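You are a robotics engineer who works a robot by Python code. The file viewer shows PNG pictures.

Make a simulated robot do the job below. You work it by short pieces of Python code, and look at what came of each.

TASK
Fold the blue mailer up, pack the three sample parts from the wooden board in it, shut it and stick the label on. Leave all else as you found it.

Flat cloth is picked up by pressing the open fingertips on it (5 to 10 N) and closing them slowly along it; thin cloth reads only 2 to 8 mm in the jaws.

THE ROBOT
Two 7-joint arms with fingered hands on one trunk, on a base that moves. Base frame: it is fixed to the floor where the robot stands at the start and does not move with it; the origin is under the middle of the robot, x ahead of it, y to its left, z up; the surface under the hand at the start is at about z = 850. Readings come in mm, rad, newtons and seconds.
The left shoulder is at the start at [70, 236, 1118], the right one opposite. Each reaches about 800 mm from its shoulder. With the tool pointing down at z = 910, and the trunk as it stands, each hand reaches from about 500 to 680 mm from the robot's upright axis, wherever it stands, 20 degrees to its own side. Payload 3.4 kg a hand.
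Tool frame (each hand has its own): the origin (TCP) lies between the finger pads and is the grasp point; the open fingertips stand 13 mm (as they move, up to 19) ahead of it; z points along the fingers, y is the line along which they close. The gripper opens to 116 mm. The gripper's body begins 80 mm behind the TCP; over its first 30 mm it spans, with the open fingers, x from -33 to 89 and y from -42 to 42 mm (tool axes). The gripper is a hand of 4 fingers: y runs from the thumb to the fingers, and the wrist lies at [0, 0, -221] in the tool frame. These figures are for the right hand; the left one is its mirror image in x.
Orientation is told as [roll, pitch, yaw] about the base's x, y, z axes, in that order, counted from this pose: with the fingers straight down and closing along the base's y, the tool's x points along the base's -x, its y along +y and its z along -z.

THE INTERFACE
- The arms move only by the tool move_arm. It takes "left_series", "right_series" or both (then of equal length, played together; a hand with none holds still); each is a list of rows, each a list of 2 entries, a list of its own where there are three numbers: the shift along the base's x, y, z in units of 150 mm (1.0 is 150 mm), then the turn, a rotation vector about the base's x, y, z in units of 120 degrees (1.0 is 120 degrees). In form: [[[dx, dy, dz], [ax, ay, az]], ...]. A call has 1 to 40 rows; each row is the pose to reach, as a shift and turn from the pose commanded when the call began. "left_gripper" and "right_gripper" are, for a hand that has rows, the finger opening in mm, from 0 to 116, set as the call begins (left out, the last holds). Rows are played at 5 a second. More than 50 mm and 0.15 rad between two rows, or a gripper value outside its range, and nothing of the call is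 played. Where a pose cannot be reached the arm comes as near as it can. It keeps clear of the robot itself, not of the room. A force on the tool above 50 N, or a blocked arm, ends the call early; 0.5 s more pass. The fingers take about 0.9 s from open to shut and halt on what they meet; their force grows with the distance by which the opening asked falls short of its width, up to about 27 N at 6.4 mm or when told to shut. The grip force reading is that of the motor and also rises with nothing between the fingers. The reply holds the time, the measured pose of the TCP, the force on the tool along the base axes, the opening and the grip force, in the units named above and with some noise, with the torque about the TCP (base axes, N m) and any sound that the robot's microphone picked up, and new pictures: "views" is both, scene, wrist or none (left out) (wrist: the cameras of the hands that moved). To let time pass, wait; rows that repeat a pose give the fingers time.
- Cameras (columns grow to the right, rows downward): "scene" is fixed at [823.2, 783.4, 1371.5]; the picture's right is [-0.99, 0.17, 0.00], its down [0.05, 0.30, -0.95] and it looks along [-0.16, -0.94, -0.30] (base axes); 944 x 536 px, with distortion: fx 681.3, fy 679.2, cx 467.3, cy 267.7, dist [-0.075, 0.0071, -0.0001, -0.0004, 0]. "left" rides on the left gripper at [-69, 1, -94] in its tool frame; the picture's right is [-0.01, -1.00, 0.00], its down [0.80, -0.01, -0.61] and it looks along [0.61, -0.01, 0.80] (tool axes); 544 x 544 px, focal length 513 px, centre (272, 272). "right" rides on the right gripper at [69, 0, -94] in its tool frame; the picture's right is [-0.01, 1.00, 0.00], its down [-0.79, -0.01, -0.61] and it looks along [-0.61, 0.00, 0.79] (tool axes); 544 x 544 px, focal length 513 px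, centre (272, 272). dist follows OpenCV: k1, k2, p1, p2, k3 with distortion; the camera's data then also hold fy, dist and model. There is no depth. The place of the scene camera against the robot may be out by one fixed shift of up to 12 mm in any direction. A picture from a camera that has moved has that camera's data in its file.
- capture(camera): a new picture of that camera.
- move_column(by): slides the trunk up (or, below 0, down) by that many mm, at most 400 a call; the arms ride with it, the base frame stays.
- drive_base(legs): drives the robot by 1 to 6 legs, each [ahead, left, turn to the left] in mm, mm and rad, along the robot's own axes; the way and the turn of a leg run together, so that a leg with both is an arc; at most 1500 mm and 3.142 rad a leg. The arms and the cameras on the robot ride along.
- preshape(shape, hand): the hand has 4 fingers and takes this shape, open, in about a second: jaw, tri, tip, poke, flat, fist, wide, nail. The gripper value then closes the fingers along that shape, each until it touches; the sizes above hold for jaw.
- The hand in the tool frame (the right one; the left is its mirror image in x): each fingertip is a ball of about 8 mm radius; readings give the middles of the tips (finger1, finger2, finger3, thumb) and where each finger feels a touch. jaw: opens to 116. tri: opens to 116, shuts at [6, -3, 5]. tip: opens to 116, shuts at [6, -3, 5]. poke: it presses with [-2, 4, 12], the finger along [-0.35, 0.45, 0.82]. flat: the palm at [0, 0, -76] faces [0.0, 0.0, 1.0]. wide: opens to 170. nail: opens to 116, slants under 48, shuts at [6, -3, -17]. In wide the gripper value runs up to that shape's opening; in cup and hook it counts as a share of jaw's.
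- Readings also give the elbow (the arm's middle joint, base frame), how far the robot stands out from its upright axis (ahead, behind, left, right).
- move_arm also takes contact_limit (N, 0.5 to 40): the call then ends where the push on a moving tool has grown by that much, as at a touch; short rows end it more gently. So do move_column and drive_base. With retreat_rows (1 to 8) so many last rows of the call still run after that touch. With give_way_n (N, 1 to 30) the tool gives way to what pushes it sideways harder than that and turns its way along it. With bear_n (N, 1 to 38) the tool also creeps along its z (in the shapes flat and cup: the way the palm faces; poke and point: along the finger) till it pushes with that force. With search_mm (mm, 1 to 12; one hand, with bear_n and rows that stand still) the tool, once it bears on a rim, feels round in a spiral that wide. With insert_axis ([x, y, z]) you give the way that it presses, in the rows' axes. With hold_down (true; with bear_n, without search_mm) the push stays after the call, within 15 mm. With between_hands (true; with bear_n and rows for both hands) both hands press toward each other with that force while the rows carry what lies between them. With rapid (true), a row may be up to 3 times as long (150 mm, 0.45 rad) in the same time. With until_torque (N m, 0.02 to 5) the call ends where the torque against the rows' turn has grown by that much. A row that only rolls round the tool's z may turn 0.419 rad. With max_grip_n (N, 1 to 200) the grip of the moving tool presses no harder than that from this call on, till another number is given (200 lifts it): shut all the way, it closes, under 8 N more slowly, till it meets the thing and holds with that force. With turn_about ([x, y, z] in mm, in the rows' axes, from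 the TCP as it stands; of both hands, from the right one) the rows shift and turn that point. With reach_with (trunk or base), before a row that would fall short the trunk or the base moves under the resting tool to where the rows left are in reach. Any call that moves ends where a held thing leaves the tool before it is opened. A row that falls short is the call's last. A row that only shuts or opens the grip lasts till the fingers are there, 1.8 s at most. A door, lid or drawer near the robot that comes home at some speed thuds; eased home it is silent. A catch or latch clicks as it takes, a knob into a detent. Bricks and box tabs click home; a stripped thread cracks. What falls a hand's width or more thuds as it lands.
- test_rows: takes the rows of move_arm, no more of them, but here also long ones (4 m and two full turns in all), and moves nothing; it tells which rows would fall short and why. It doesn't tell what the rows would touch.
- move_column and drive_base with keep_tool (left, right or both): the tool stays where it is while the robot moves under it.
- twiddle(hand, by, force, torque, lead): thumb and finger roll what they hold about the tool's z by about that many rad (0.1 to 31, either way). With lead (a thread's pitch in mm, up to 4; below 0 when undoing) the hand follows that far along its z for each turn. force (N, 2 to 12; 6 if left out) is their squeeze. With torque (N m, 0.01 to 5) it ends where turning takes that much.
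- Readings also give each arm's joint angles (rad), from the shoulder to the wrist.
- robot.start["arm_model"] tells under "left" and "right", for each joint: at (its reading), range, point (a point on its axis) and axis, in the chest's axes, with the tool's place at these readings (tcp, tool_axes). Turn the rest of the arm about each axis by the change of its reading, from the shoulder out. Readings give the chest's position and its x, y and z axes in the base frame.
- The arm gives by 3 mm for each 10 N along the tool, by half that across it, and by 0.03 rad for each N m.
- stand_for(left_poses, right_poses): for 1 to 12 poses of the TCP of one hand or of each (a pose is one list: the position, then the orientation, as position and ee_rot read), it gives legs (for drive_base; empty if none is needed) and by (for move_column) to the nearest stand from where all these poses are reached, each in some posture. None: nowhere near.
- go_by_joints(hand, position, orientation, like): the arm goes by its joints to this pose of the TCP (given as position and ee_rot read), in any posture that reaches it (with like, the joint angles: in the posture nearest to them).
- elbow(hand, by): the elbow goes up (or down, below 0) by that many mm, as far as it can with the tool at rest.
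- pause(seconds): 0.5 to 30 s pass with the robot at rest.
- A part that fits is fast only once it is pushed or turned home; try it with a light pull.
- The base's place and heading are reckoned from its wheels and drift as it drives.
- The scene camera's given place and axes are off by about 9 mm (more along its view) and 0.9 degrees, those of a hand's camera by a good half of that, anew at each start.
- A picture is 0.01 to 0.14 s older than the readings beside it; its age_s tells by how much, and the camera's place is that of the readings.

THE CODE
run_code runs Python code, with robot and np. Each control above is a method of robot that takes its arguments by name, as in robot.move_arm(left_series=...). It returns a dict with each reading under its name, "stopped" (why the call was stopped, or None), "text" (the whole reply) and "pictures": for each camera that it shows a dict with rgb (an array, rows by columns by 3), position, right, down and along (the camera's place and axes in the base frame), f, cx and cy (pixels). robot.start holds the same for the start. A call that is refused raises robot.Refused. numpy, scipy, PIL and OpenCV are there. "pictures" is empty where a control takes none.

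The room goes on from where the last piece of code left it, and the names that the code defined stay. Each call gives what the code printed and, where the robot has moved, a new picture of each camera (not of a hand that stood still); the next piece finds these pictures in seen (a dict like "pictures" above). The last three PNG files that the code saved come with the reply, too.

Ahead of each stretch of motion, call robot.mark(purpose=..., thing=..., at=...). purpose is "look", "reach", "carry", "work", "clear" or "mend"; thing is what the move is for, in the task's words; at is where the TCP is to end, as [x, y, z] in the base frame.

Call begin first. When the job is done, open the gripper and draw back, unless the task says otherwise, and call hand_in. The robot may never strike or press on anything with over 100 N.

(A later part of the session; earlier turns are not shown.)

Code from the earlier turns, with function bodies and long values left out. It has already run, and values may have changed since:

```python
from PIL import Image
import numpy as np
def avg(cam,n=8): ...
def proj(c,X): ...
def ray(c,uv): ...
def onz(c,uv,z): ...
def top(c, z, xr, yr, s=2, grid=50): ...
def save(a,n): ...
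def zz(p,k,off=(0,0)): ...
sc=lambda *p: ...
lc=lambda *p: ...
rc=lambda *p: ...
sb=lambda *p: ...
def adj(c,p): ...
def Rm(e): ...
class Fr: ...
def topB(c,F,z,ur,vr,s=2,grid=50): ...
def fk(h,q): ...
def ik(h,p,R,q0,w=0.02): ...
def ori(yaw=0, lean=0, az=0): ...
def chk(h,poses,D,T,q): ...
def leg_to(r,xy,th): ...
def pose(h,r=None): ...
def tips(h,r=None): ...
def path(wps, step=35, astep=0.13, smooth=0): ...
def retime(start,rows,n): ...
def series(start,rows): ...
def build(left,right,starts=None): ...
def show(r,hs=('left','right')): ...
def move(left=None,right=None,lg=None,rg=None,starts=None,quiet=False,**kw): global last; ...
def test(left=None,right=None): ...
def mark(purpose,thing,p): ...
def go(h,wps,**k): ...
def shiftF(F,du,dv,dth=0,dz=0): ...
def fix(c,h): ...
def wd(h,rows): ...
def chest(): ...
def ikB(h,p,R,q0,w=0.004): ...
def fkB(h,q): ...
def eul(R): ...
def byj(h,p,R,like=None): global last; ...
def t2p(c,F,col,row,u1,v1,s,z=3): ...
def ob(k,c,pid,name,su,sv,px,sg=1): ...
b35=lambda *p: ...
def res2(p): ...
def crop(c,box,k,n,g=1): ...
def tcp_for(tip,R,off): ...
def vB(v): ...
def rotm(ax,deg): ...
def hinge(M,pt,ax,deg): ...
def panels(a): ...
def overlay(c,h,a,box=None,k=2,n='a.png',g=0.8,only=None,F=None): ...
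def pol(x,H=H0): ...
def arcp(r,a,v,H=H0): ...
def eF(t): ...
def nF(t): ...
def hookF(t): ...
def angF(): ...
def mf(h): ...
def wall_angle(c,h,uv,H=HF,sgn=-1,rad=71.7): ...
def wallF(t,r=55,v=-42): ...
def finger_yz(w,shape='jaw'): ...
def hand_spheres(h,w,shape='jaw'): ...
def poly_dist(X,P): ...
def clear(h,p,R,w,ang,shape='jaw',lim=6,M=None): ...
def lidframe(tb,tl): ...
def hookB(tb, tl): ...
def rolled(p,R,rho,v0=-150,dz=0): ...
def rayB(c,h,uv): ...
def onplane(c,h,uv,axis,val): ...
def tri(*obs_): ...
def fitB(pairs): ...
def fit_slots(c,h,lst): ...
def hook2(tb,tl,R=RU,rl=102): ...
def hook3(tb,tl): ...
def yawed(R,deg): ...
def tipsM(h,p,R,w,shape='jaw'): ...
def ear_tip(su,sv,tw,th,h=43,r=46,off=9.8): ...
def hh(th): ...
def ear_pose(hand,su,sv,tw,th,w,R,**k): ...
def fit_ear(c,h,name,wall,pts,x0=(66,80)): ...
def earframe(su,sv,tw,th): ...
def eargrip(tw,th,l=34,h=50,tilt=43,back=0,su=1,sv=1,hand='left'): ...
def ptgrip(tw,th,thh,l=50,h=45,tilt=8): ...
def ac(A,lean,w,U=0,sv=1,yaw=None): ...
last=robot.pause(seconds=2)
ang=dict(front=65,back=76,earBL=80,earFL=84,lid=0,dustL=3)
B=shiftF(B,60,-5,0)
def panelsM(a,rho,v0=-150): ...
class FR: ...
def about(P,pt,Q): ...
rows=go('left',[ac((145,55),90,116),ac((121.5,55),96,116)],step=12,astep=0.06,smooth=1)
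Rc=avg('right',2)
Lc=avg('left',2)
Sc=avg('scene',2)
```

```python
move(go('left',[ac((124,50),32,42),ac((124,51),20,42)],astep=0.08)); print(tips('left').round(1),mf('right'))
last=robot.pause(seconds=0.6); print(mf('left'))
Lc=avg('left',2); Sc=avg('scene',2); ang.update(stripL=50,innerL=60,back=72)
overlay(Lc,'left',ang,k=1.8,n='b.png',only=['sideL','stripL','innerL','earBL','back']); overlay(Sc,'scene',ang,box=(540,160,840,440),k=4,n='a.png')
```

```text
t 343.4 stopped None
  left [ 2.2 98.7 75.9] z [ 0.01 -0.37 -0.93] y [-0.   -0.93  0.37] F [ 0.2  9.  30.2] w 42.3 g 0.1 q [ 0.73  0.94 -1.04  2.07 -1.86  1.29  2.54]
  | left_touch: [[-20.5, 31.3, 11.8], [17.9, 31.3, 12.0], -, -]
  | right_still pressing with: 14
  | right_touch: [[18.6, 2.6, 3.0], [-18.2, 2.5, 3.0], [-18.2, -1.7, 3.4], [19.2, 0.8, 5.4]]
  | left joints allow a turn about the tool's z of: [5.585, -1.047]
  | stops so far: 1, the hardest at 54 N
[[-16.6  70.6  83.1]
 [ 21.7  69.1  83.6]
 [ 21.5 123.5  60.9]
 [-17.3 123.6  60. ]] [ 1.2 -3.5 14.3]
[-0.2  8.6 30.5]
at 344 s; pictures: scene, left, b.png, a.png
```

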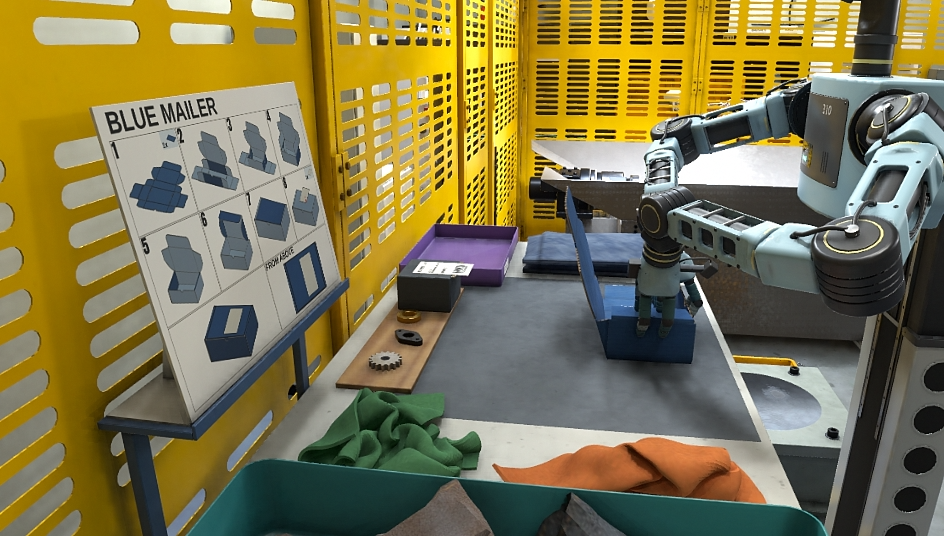

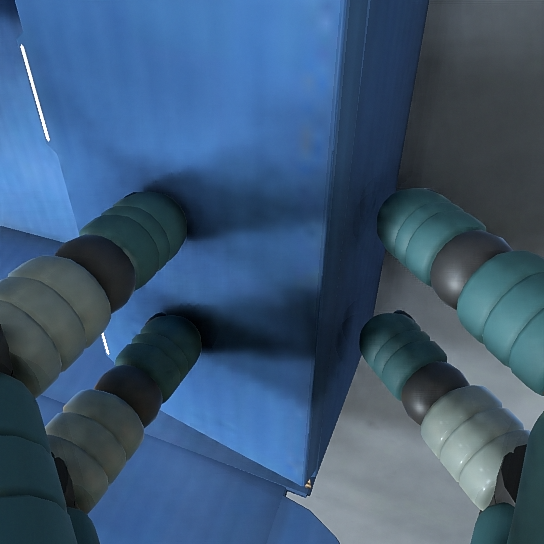

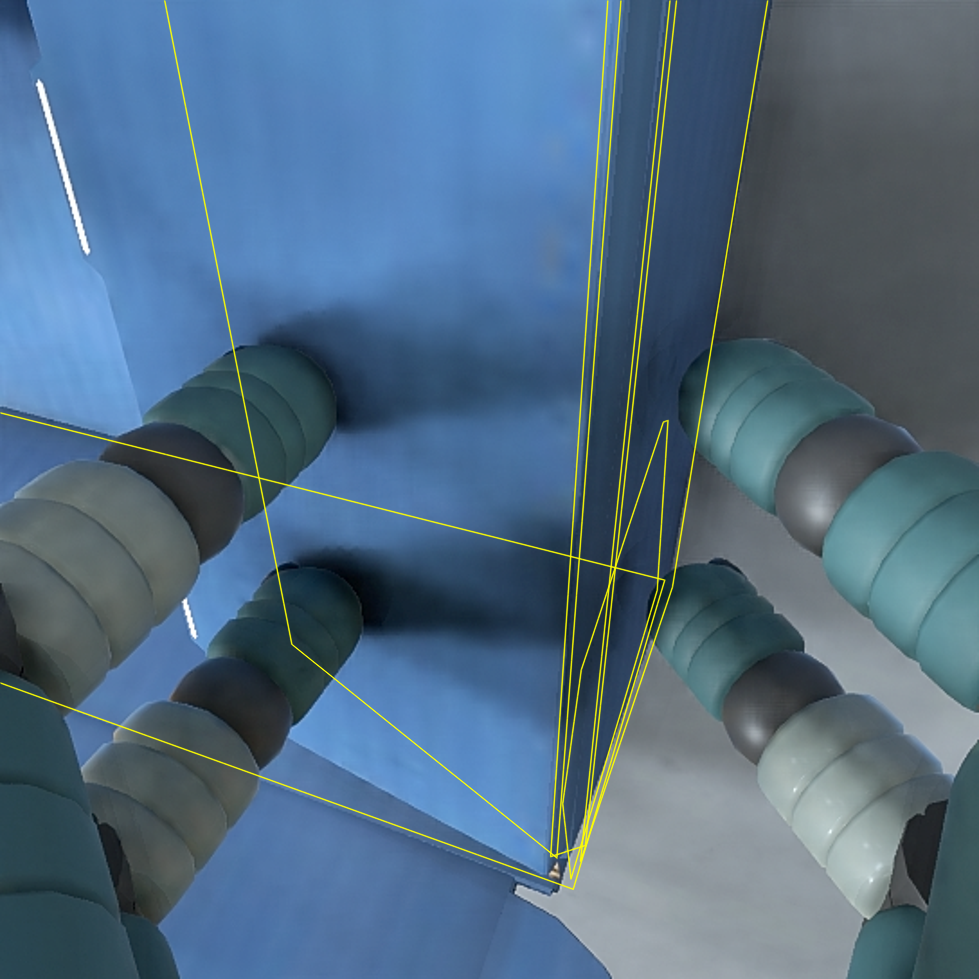

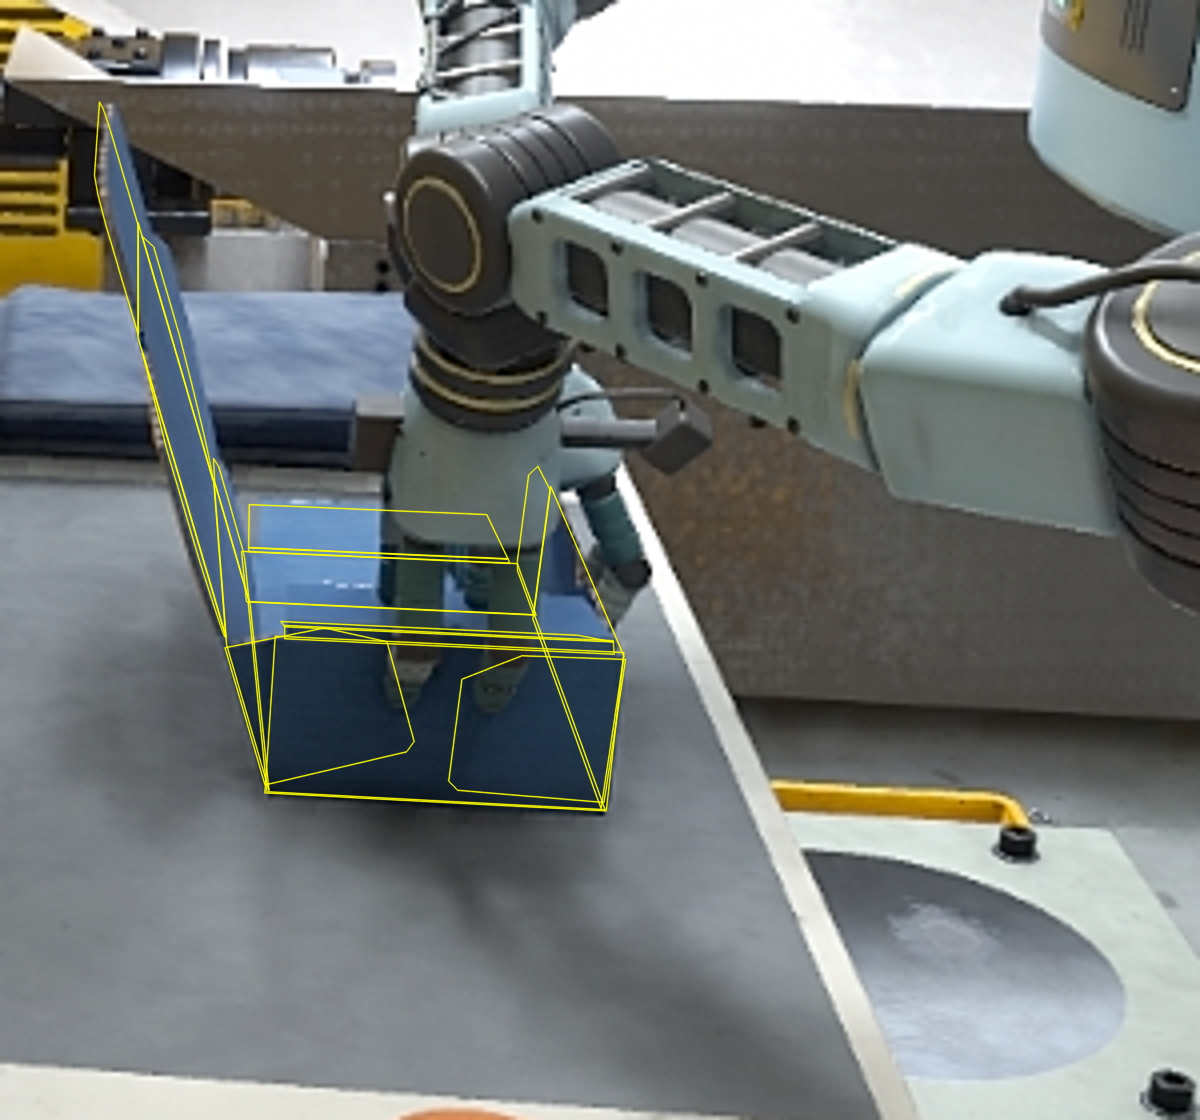

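```python
L1=Lc; S1_=Sc
p,R=pose('left'); print(p)
move([(p+[0,1.5,6.5],R)]); print(mf('left'))
Lc=avg('left',3); Sc=avg('scene',6)
crop(L1,(250,430,350,530),9,'a.png',0.7); crop(Sc,(585,290,705,370),10,'b.png',0.55)
```

```text
[ 1.30798813 98.43891935 77.3       ]
t 344.7 stopped None
  left [ 1.  99.8 78.6] z [ 0.   -0.36 -0.93] y [-0.   -0.93  0.36] F [ 1.   5.  19.7] w 40.9 g 0.1 q [ 0.73  0.94 -1.04  2.07 -1.86  1.31  2.55]
  | left_touch: [[-18.9, 30.5, 13.7], [19.6, 30.2, 12.9], -, -]
  | right_still pressing with: 14
  | right_touch: [[19.2, 2.9, 2.8], [-17.4, 2.2, 3.3], [-19.4, -1.4, 3.8], [18.9, 0.5, 4.6]]
  | left joints allow a turn about the tool's z of: [5.585, -0.873]
  | stops so far: 1, the hardest at 54 N
[ 1.   5.  19.7]
at 345 s; pictures: scene, a.png, b.png
```

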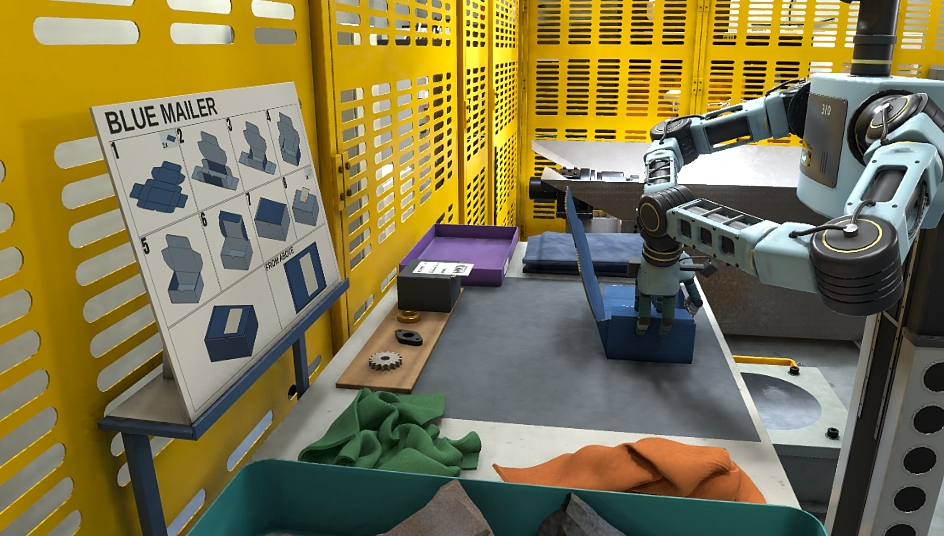

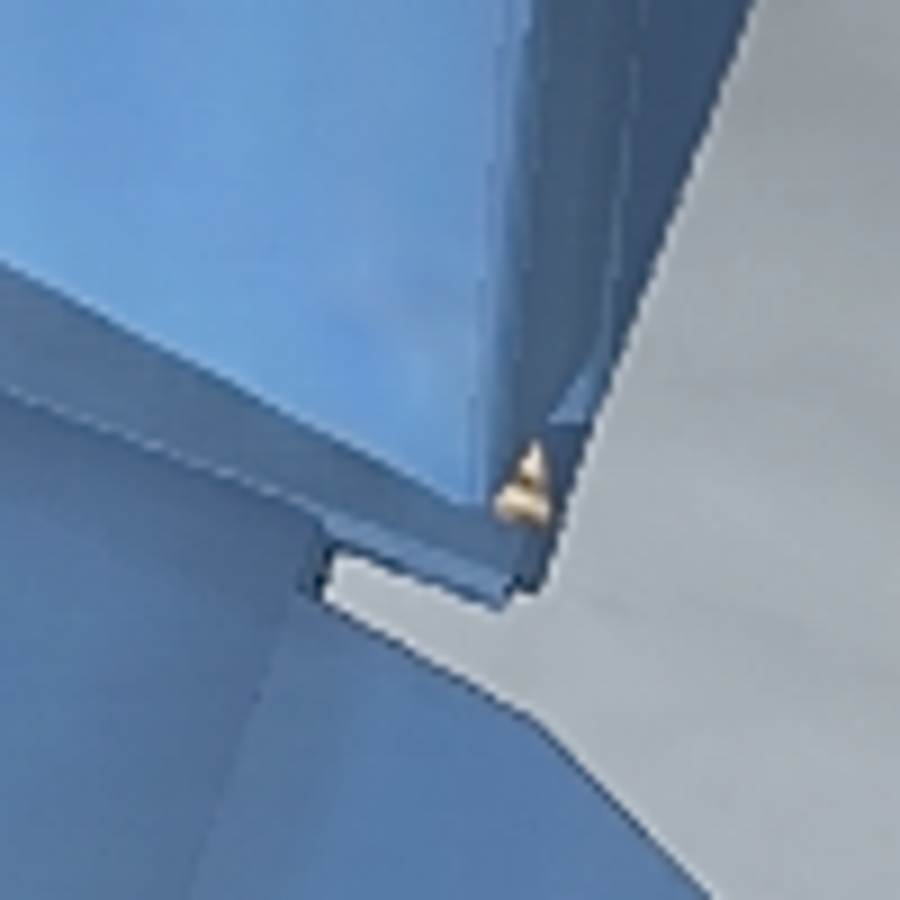

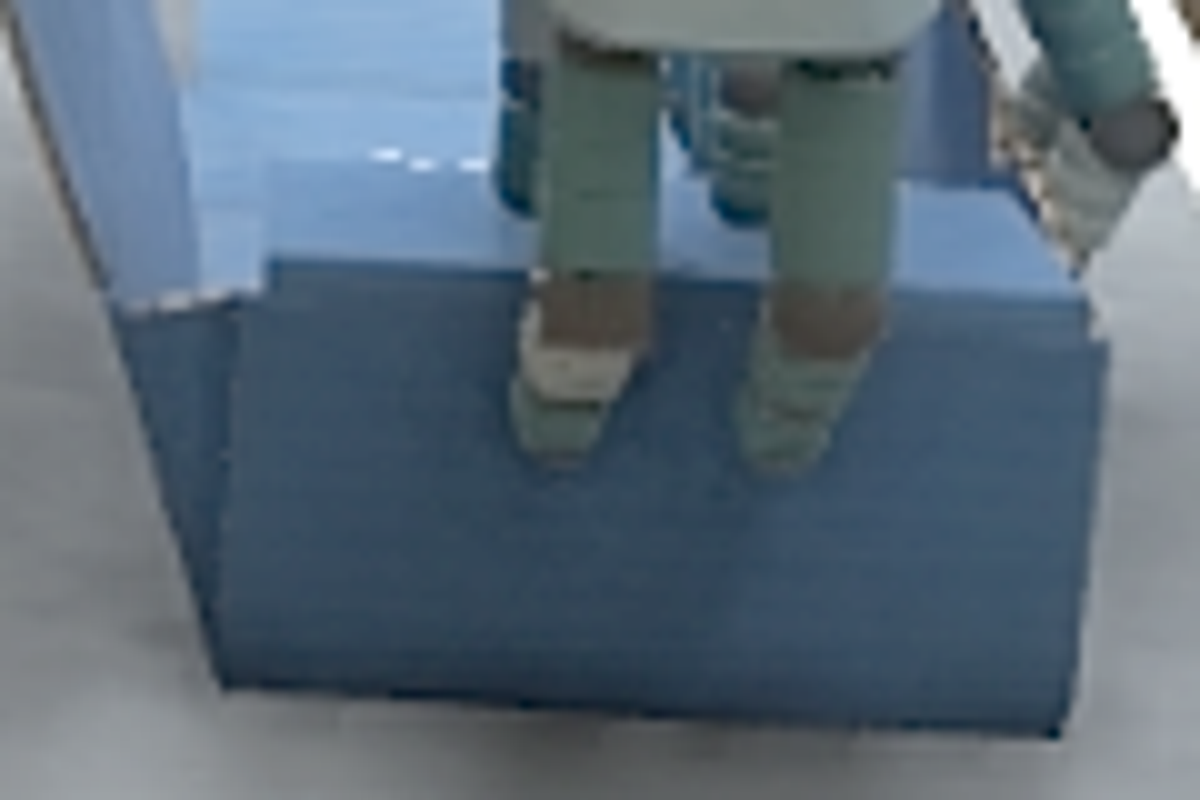

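```python
def lid_angle(S,rowpx=205):
    g=S['rgb'].astype(float); out=[]
    for r_ in(215,240,265,290):
        row=g[r_,545:640]; blue=row[:,2]-row[:,0]
        out.append(r_)
    return out
S_a=Sc
fs=[]
for i in range(3):
    last=robot.pause(seconds=3); fs.append(mf('left').tolist())
print(fs,pose('left')[0],[l for l in last['text'].split('\n') if 'sound' in l or 'hear' in l])
Sc=avg('scene',4); Lc=avg('left',2)
def cr(S,box,k): return np.array(Image.fromarray(np.clip(S['rgb'],0,255).astype(np.uint8)).crop(box).resize(((box[2]-box[0])*k,(box[3]-box[1])*k),Image.BICUBIC))
save(np.hstack([cr(S_a,(550,180,710,370),5),cr(Sc,(550,180,710,370),5)]),'a.png')
```

```text
[[1.1, 4.3, 17.8], [1.0, 4.3, 17.7], [1.0, 4.5, 17.9]] [  1.3008127  100.02004189  77.7       ] []
at 354 s; pictures: scene, a.png
```

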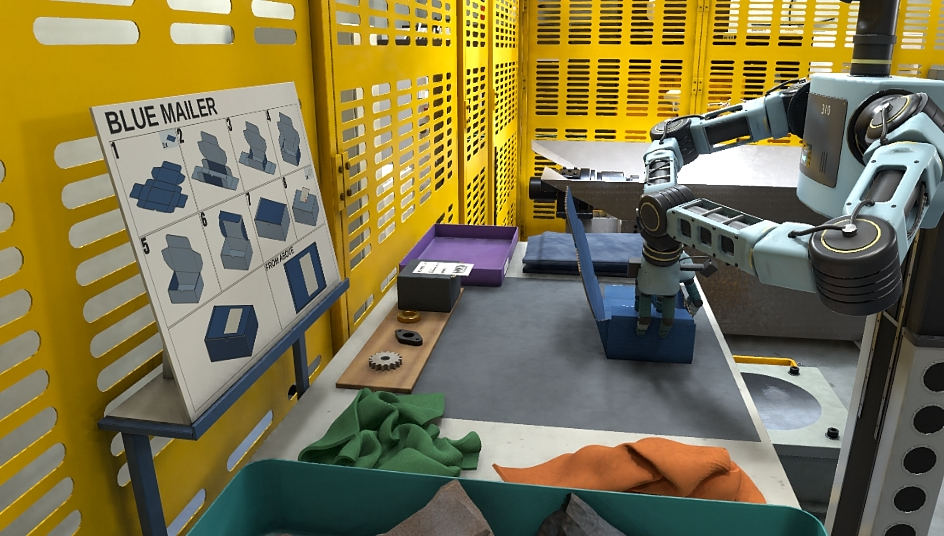

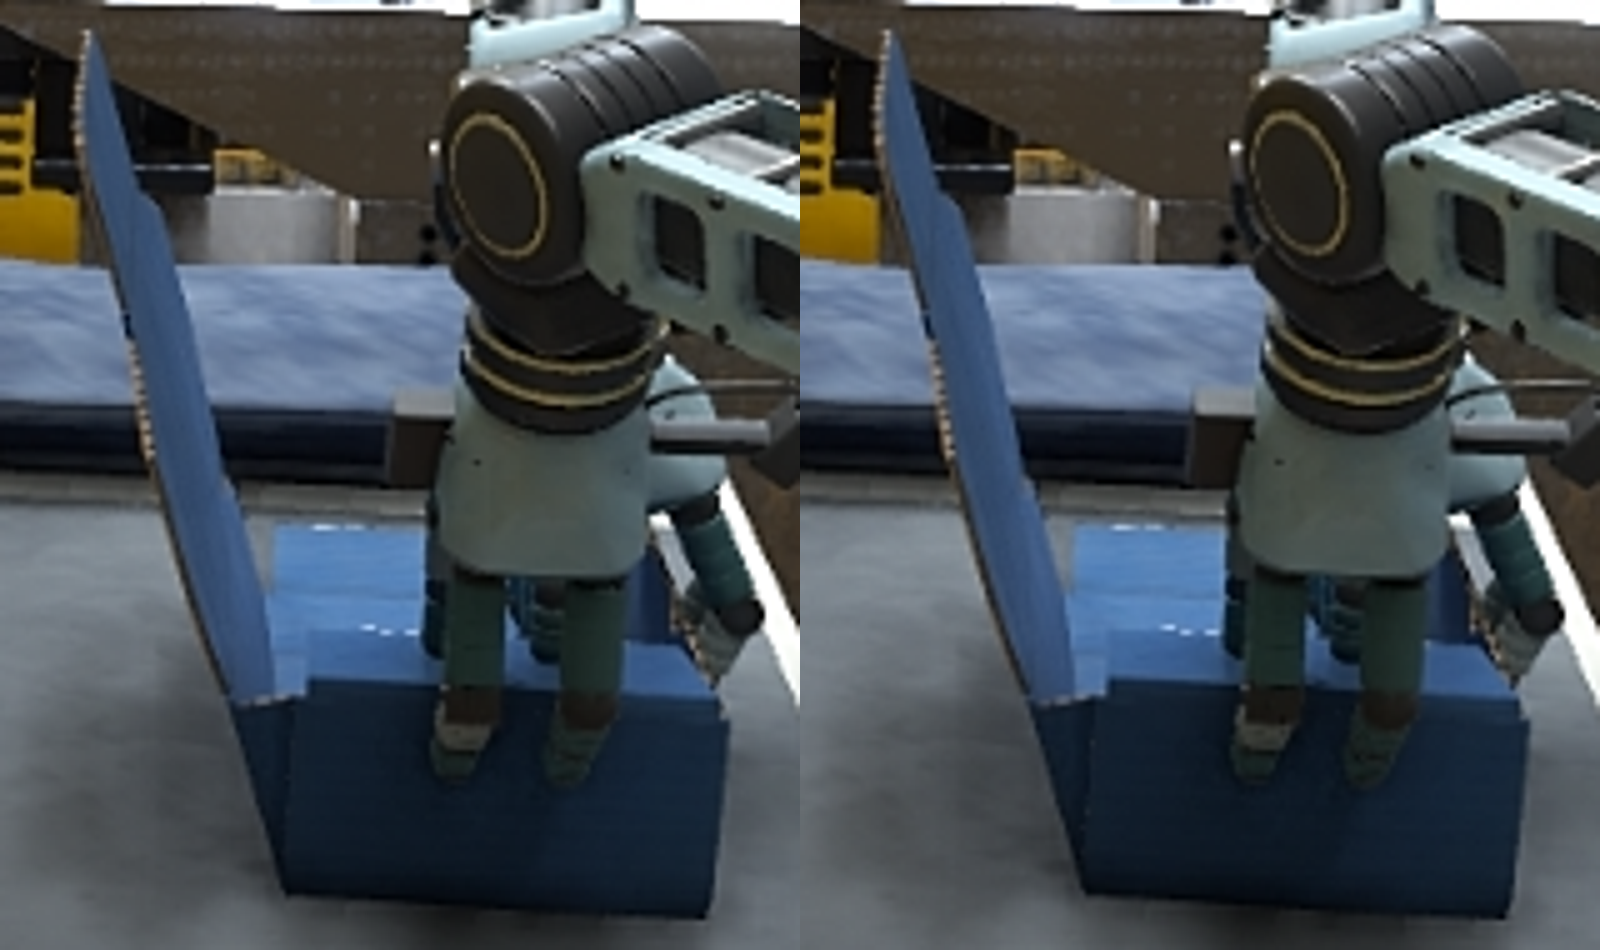

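```python
Lc=avg('left',4); Rc=avg('right',3)
crop(Lc,(0,0,544,544),1.8,'a.png',0.7); crop(Rc,(100,400,400,544),5,'c.png',0.6)
print(tips('left').round(1))
for a in((92,20,80),(92,40,60),(90,30,68)):
    P=panels(dict(sideL=a[0],stripL=a[1],innerL=a[2])); cc=fix(Lc,'left')
    print(a,'inner back-top',proj(cc,B.w(P['innerL'][[0,1]])).round(1).tolist(),'side top back',proj(cc,B.w(P['sideL'][[1,0]])).round(1).tolist(),P['innerL'][:2].round(1).tolist())
```

```text
[[-17.5  71.3  84.5]
 [ 20.3  70.8  84.2]
 [ 20.6 125.   63. ]
 [-18.2 125.1  62.2]]
(92, 20, 80) inner back-top [[305.0, 478.0], [136.0, 376.9]] side top back [[312.6, 472.3], [369.1, 323.5]] [[69.0, 108.7, 80.2], [66.0, 39.6, 65.5]]
(92, 40, 60) inner back-top [[300.3, 472.6], [133.2, 373.2]] side top back [[312.6, 472.3], [369.1, 323.5]] [[69.0, 106.8, 79.0], [66.0, 37.7, 64.3]]
(90, 30, 68) inner back-top [[310.6, 478.7], [131.2, 386.7]] side top back [[320.3, 475.1], [369.1, 323.5]] [[69.0, 110.4, 79.8], [66.0, 40.5, 70.0]]
at 354 s; pictures: a.png, c.png
```

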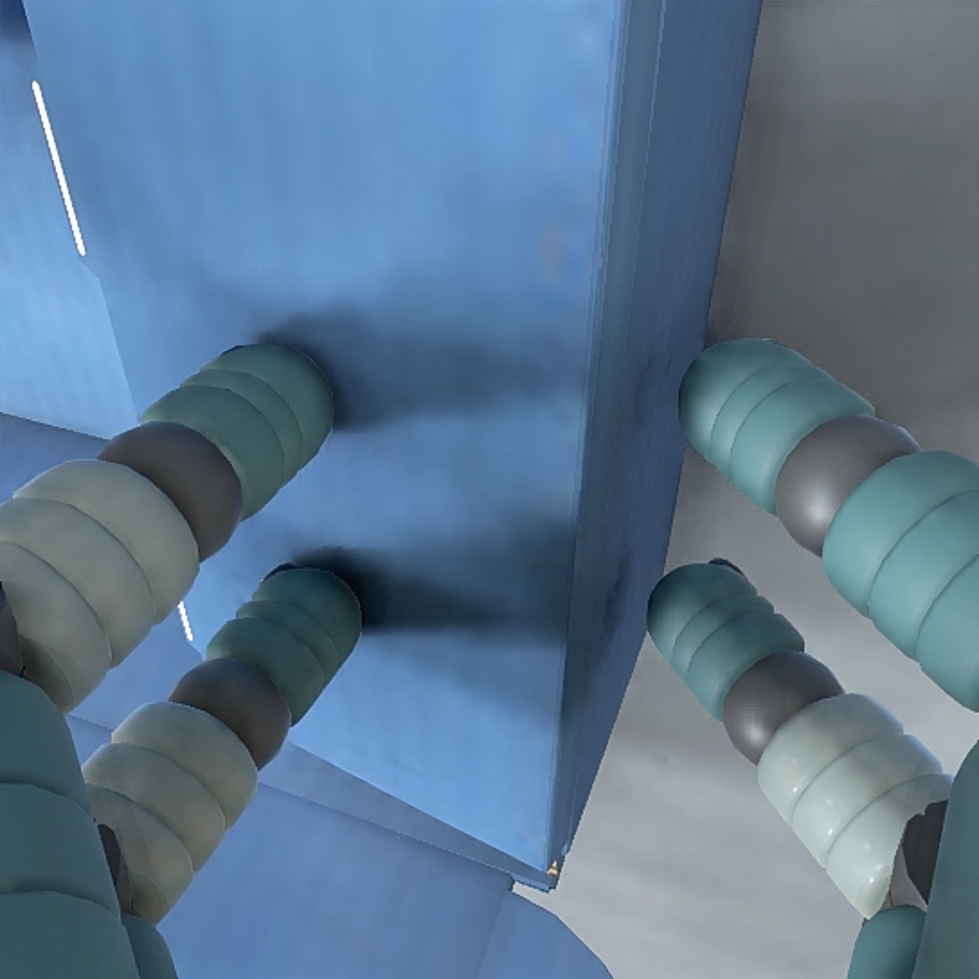

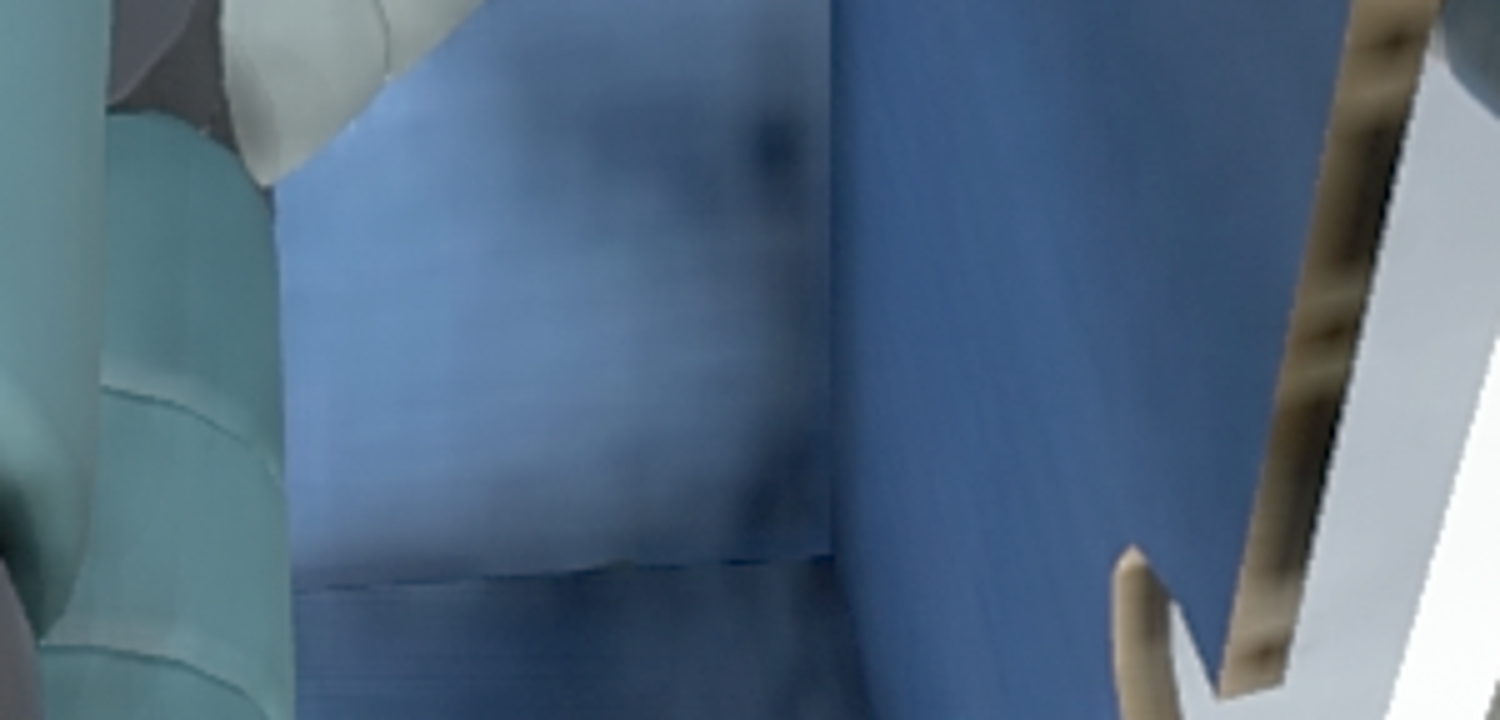

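```python
ang=dict(front=86,back=72.5,earBL=100,earFL=98,lid=0,dustL=3,sideL=92,stripL=12,innerL=86)
w=32
for ln in(38,42):
    RWr=ori(90,ln,-90)
    for th in(-8,0,30,60,90,115,135,142):
        P=ear_pose('right',1,-1,72.5,th,w,RWr,h=hh(th),r=44); print(ln,th,P[0].round(),{k:v for k,v in clear('right',*P,w,{**ang,'earBR':max(th,0)}).items() if not(k.endswith('earBR') and v>1)})
RWr=ori(90,38,-90)
P0=ear_pose('right',1,-1,72.5,-8,w,RWr,h=53,r=45); SBr=(P0[0]+[0,-38,12],RWr)
nm,C,r_=hand_spheres('right',w); X=SBr[0]+C@RWr.T; i=np.where(X[:,1]<-295)[0]; print('low over towel',(X[i,2]-r_[i]).min())
pr,Rr=pose('right')
rr=go('right',[(pr+[2,0,30],Rr),(pr+[4,-4,80],ori(90,6,0)),(np.array([-20,-130,108.]),ori(90,15,-90)),(np.array([35,-205,92.]),ori(90,33,-90)),SBr],step=32,smooth=1)
print([clear('right',p,R,w,ang) for p,R in rr]); test(None,rr+[ear_pose('right',1,-1,72.5,th,w,RWr,h=hh(th),r=44) for th in(0,60,140)])
```

```text
38 -8 [  79. -171.   38.] {}
38 0 [  73. -172.   40.] {}
38 30 [  50. -171.   43.] {}
38 60 [  30. -159.   46.] {}
38 90 [  19. -138.   47.] {}
38 115 [  19. -119.   47.] {}
38 135 [  25. -104.   45.] {}
38 142 [  28. -100.   44.] {}
42 -8 [  79. -170.   37.] {}
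42 0 [  73. -172.   39.] {}
42 30 [  50. -171.   41.] {}
42 60 [  30. -158.   44.] {}
42 90 [  19. -138.   45.] {}
42 115 [  19. -118.   45.] {}
42 135 [  25. -104.   44.] {}
42 142 [ 28. -99.  43.] {}
low over towel 68.96608327246165
[{}, {}, {}, {}, {}, {}, {}, {}, {}, {}, {}]
TEST every row is in reach
right fingertips at the last pose, as now bent (base frame): [[287.0, -432.0, 875.0], [297.0, -404.0, 898.0], [308.0, -408.0, 899.0], [299.0, -436.0, 875.0]]
at 354 s; pictures: scene
```

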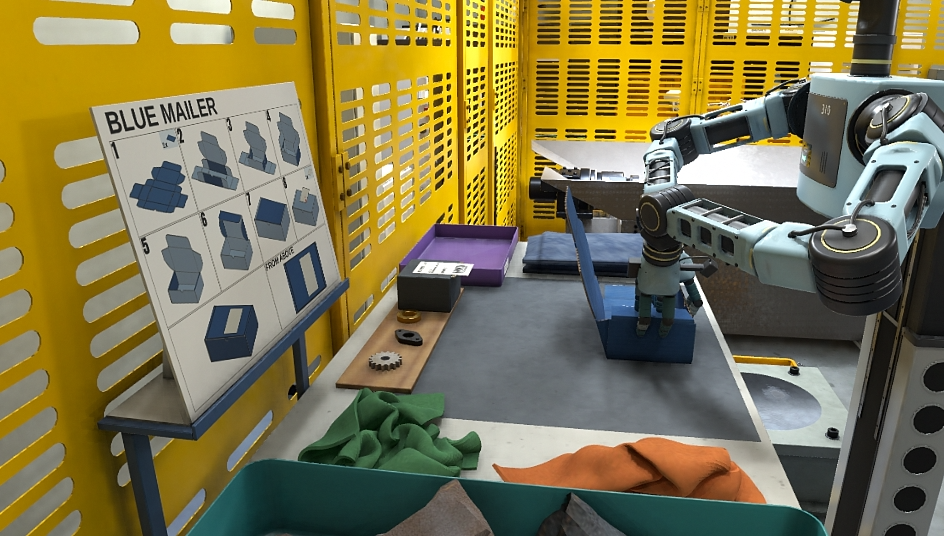

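```python
mark('clear','front wall of the mailer',pr+[0,0,80])
move(None,[(pr+[-1,0,3.5],Rr)]*2,rg=52)
pr,Rr=pose('right')
up=go('right',[(pr+[-4,0,30],Rr),(pr+[-6,-2,76],ori(90,6,0))],step=28)
move(None,up,quiet=True)
rr=go('right',[(np.array([-30,-120,110.]),ori(90,14,-90)),(np.array([30,-205,92.]),ori(90,32,-90)),SBr],step=32,smooth=1)
mark('reach','right back ear of the mailer',P0[0])
move(None,rr,rg=w); print(mf('left'))
Rc=avg('right',3); Sc=avg('scene',3)
overlay(Rc,'right',ang,k=1.8,n='c.png'); overlay(Sc,'scene',ang,box=(540,160,840,440),k=4,n='a.png')
```

```text
t 354.6 stopped None
  right [-74.6 -44.   22.3] z [-0.23  0.01 -0.97] y [-0.97 -0.    0.23] F [-3.8 -1.   9.4] w 38.5 g 0.1 q [ 1.26  0.38 -1.79  1.79  1.45 -1.35 -1.73]
  | left_touch: [[-19.6, 30.9, 13.5], [18.1, 29.8, 13.8], -, -]
  | right_touch: [-, -, [-17.8, -27.0, 12.1], [17.2, -28.2, 13.9]]
  | right joints allow a turn about the tool's z of: [5.061, -1.222]
  | stops so far: 1, the hardest at 54 N
t 359.3 stopped None
  right [  79.  -211.    50.9] z [-0.    0.62 -0.79] y [-1. -0.  0.] F [ 0.2 -0.2 -0.4] w 31.7 g 0.0 q [ 1.1   1.   -1.51  1.53  2.02 -0.97 -2.92]
  | left_touch: [[-19.0, 29.8, 12.9], [17.3, 30.5, 13.0], -, -]
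  | right joints allow a turn about the tool's z of: [6.283, 0.0]
  | stops so far: 1, the hardest at 54 N
[ 0.4  5.4 18.7]
at 359 s; pictures: scene, right, c.png, a.png
```

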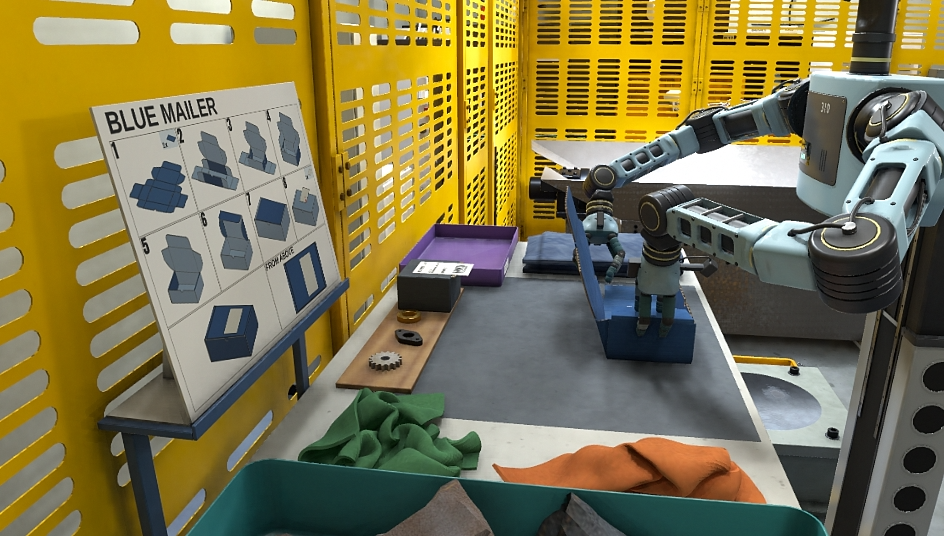

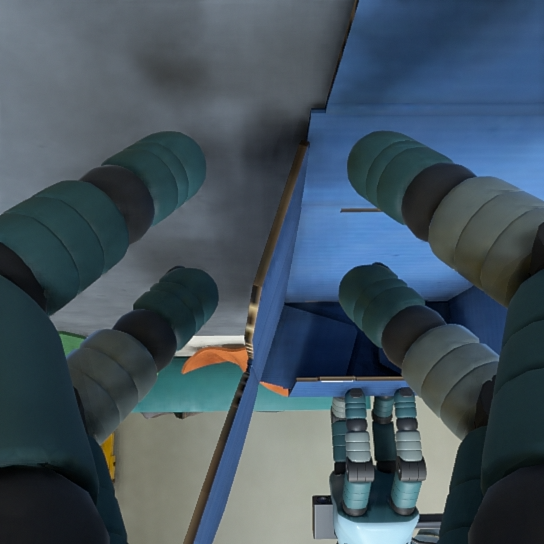

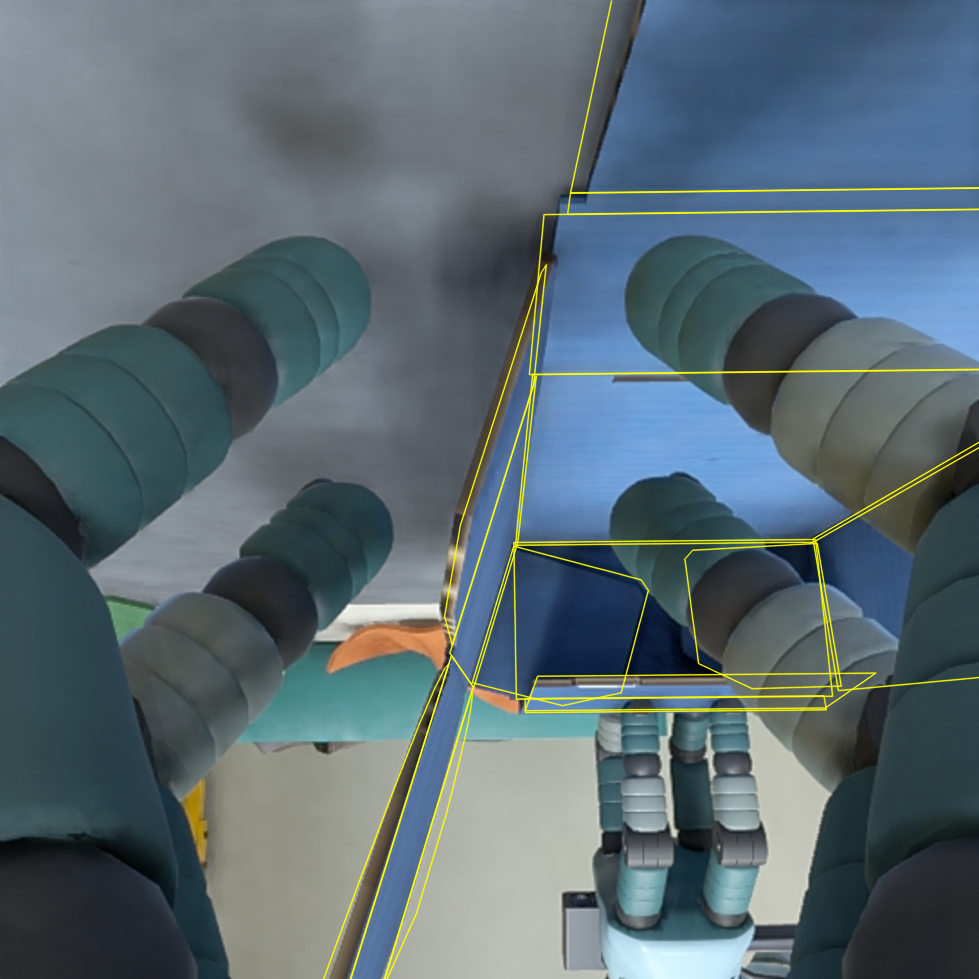

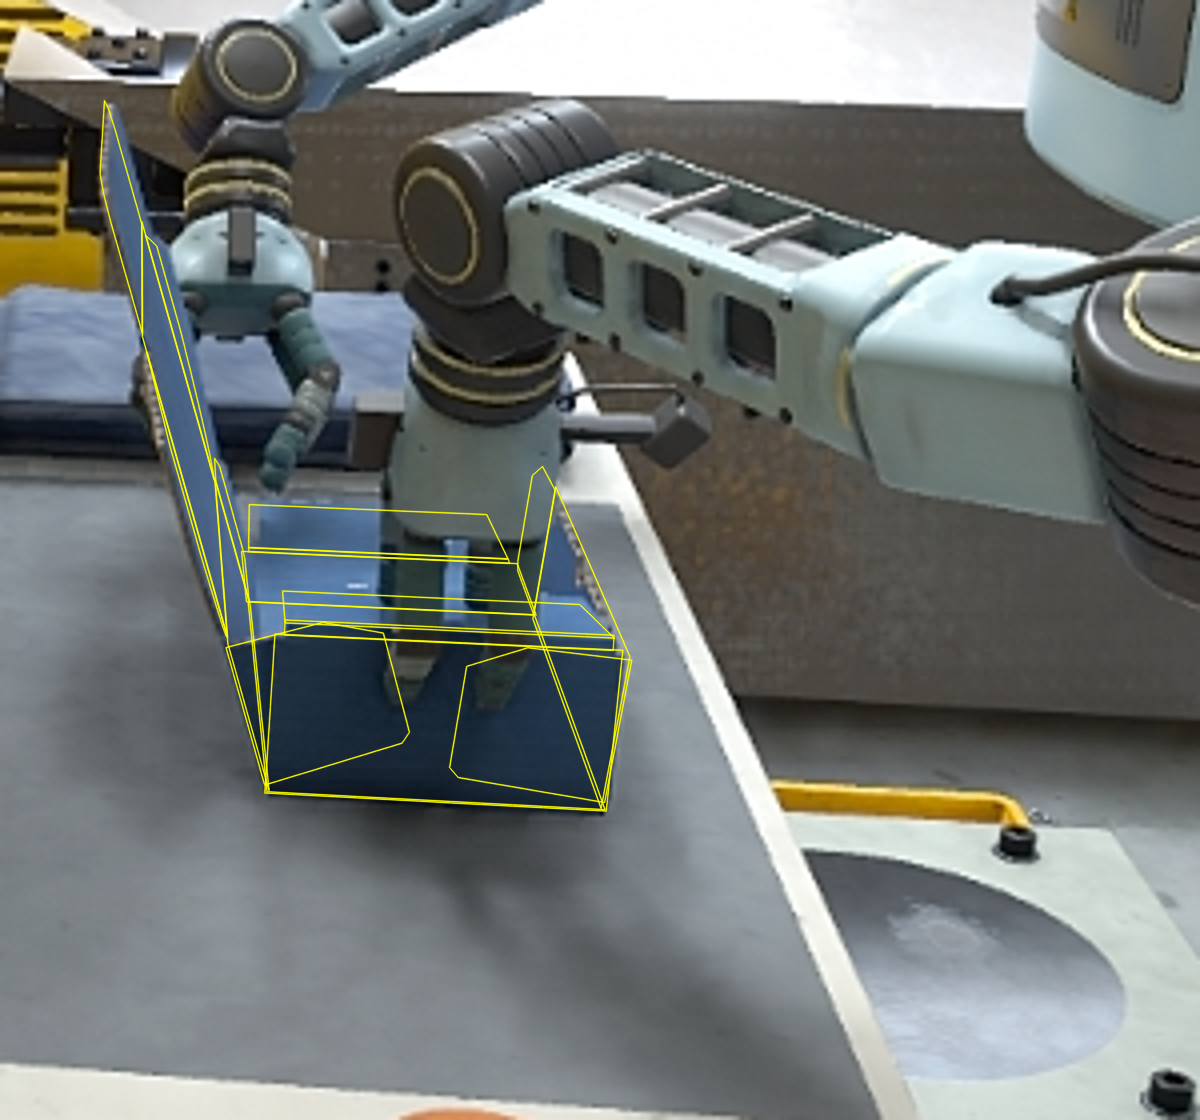

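```python
sh=np.array([-1.5,-1,0])
rows=[(P0[0]+[2,-20,5],RWr),(P0[0]+[2,-2,0],RWr)]+[(lambda P:(P[0]+sh,P[1]))(ear_pose('right',1,-1,71.5,th,w,RWr,h=hh(th),r=44)) for th in(0,18,36,54,72,88,103,117,127,134)]
mark('work','right back ear of the mailer',rows[-1][0])
move(None,rows)
last=robot.pause(seconds=1.5); print(mf('right'),mf('left'))
Rc=avg('right',2); Sc=avg('scene',2); a2={**ang,'earBR':135,'front':89}
overlay(Rc,'right',a2,k=1.8,n='c.png'); overlay(Sc,'scene',a2,box=(540,160,840,440),k=4,n='a.png')
```

```text
t 362.3 stopped None
  right [  24.  -105.5   46. ] z [-0.    0.62 -0.79] y [-1.  0.  0.] F [-1.7 -0.   1.3] w 31.0 g 0.1 q [ 1.16  0.93 -1.67  1.83  1.76 -0.74 -2.5 ]
  | left_touch: [[-19.2, 30.0, 12.2], [18.7, 31.5, 13.0], -, -]
  | right_touch: [-, -, [-23.0, -28.6, 7.5], -]
  | right joints allow a turn about the tool's z of: [6.109, -0.524]
  | stops so far: 1, the hardest at 54 N
[-0.8 -0.3  0.2] [-0.1  4.1 17. ]
at 364 s; pictures: scene, right, c.png, a.png
```

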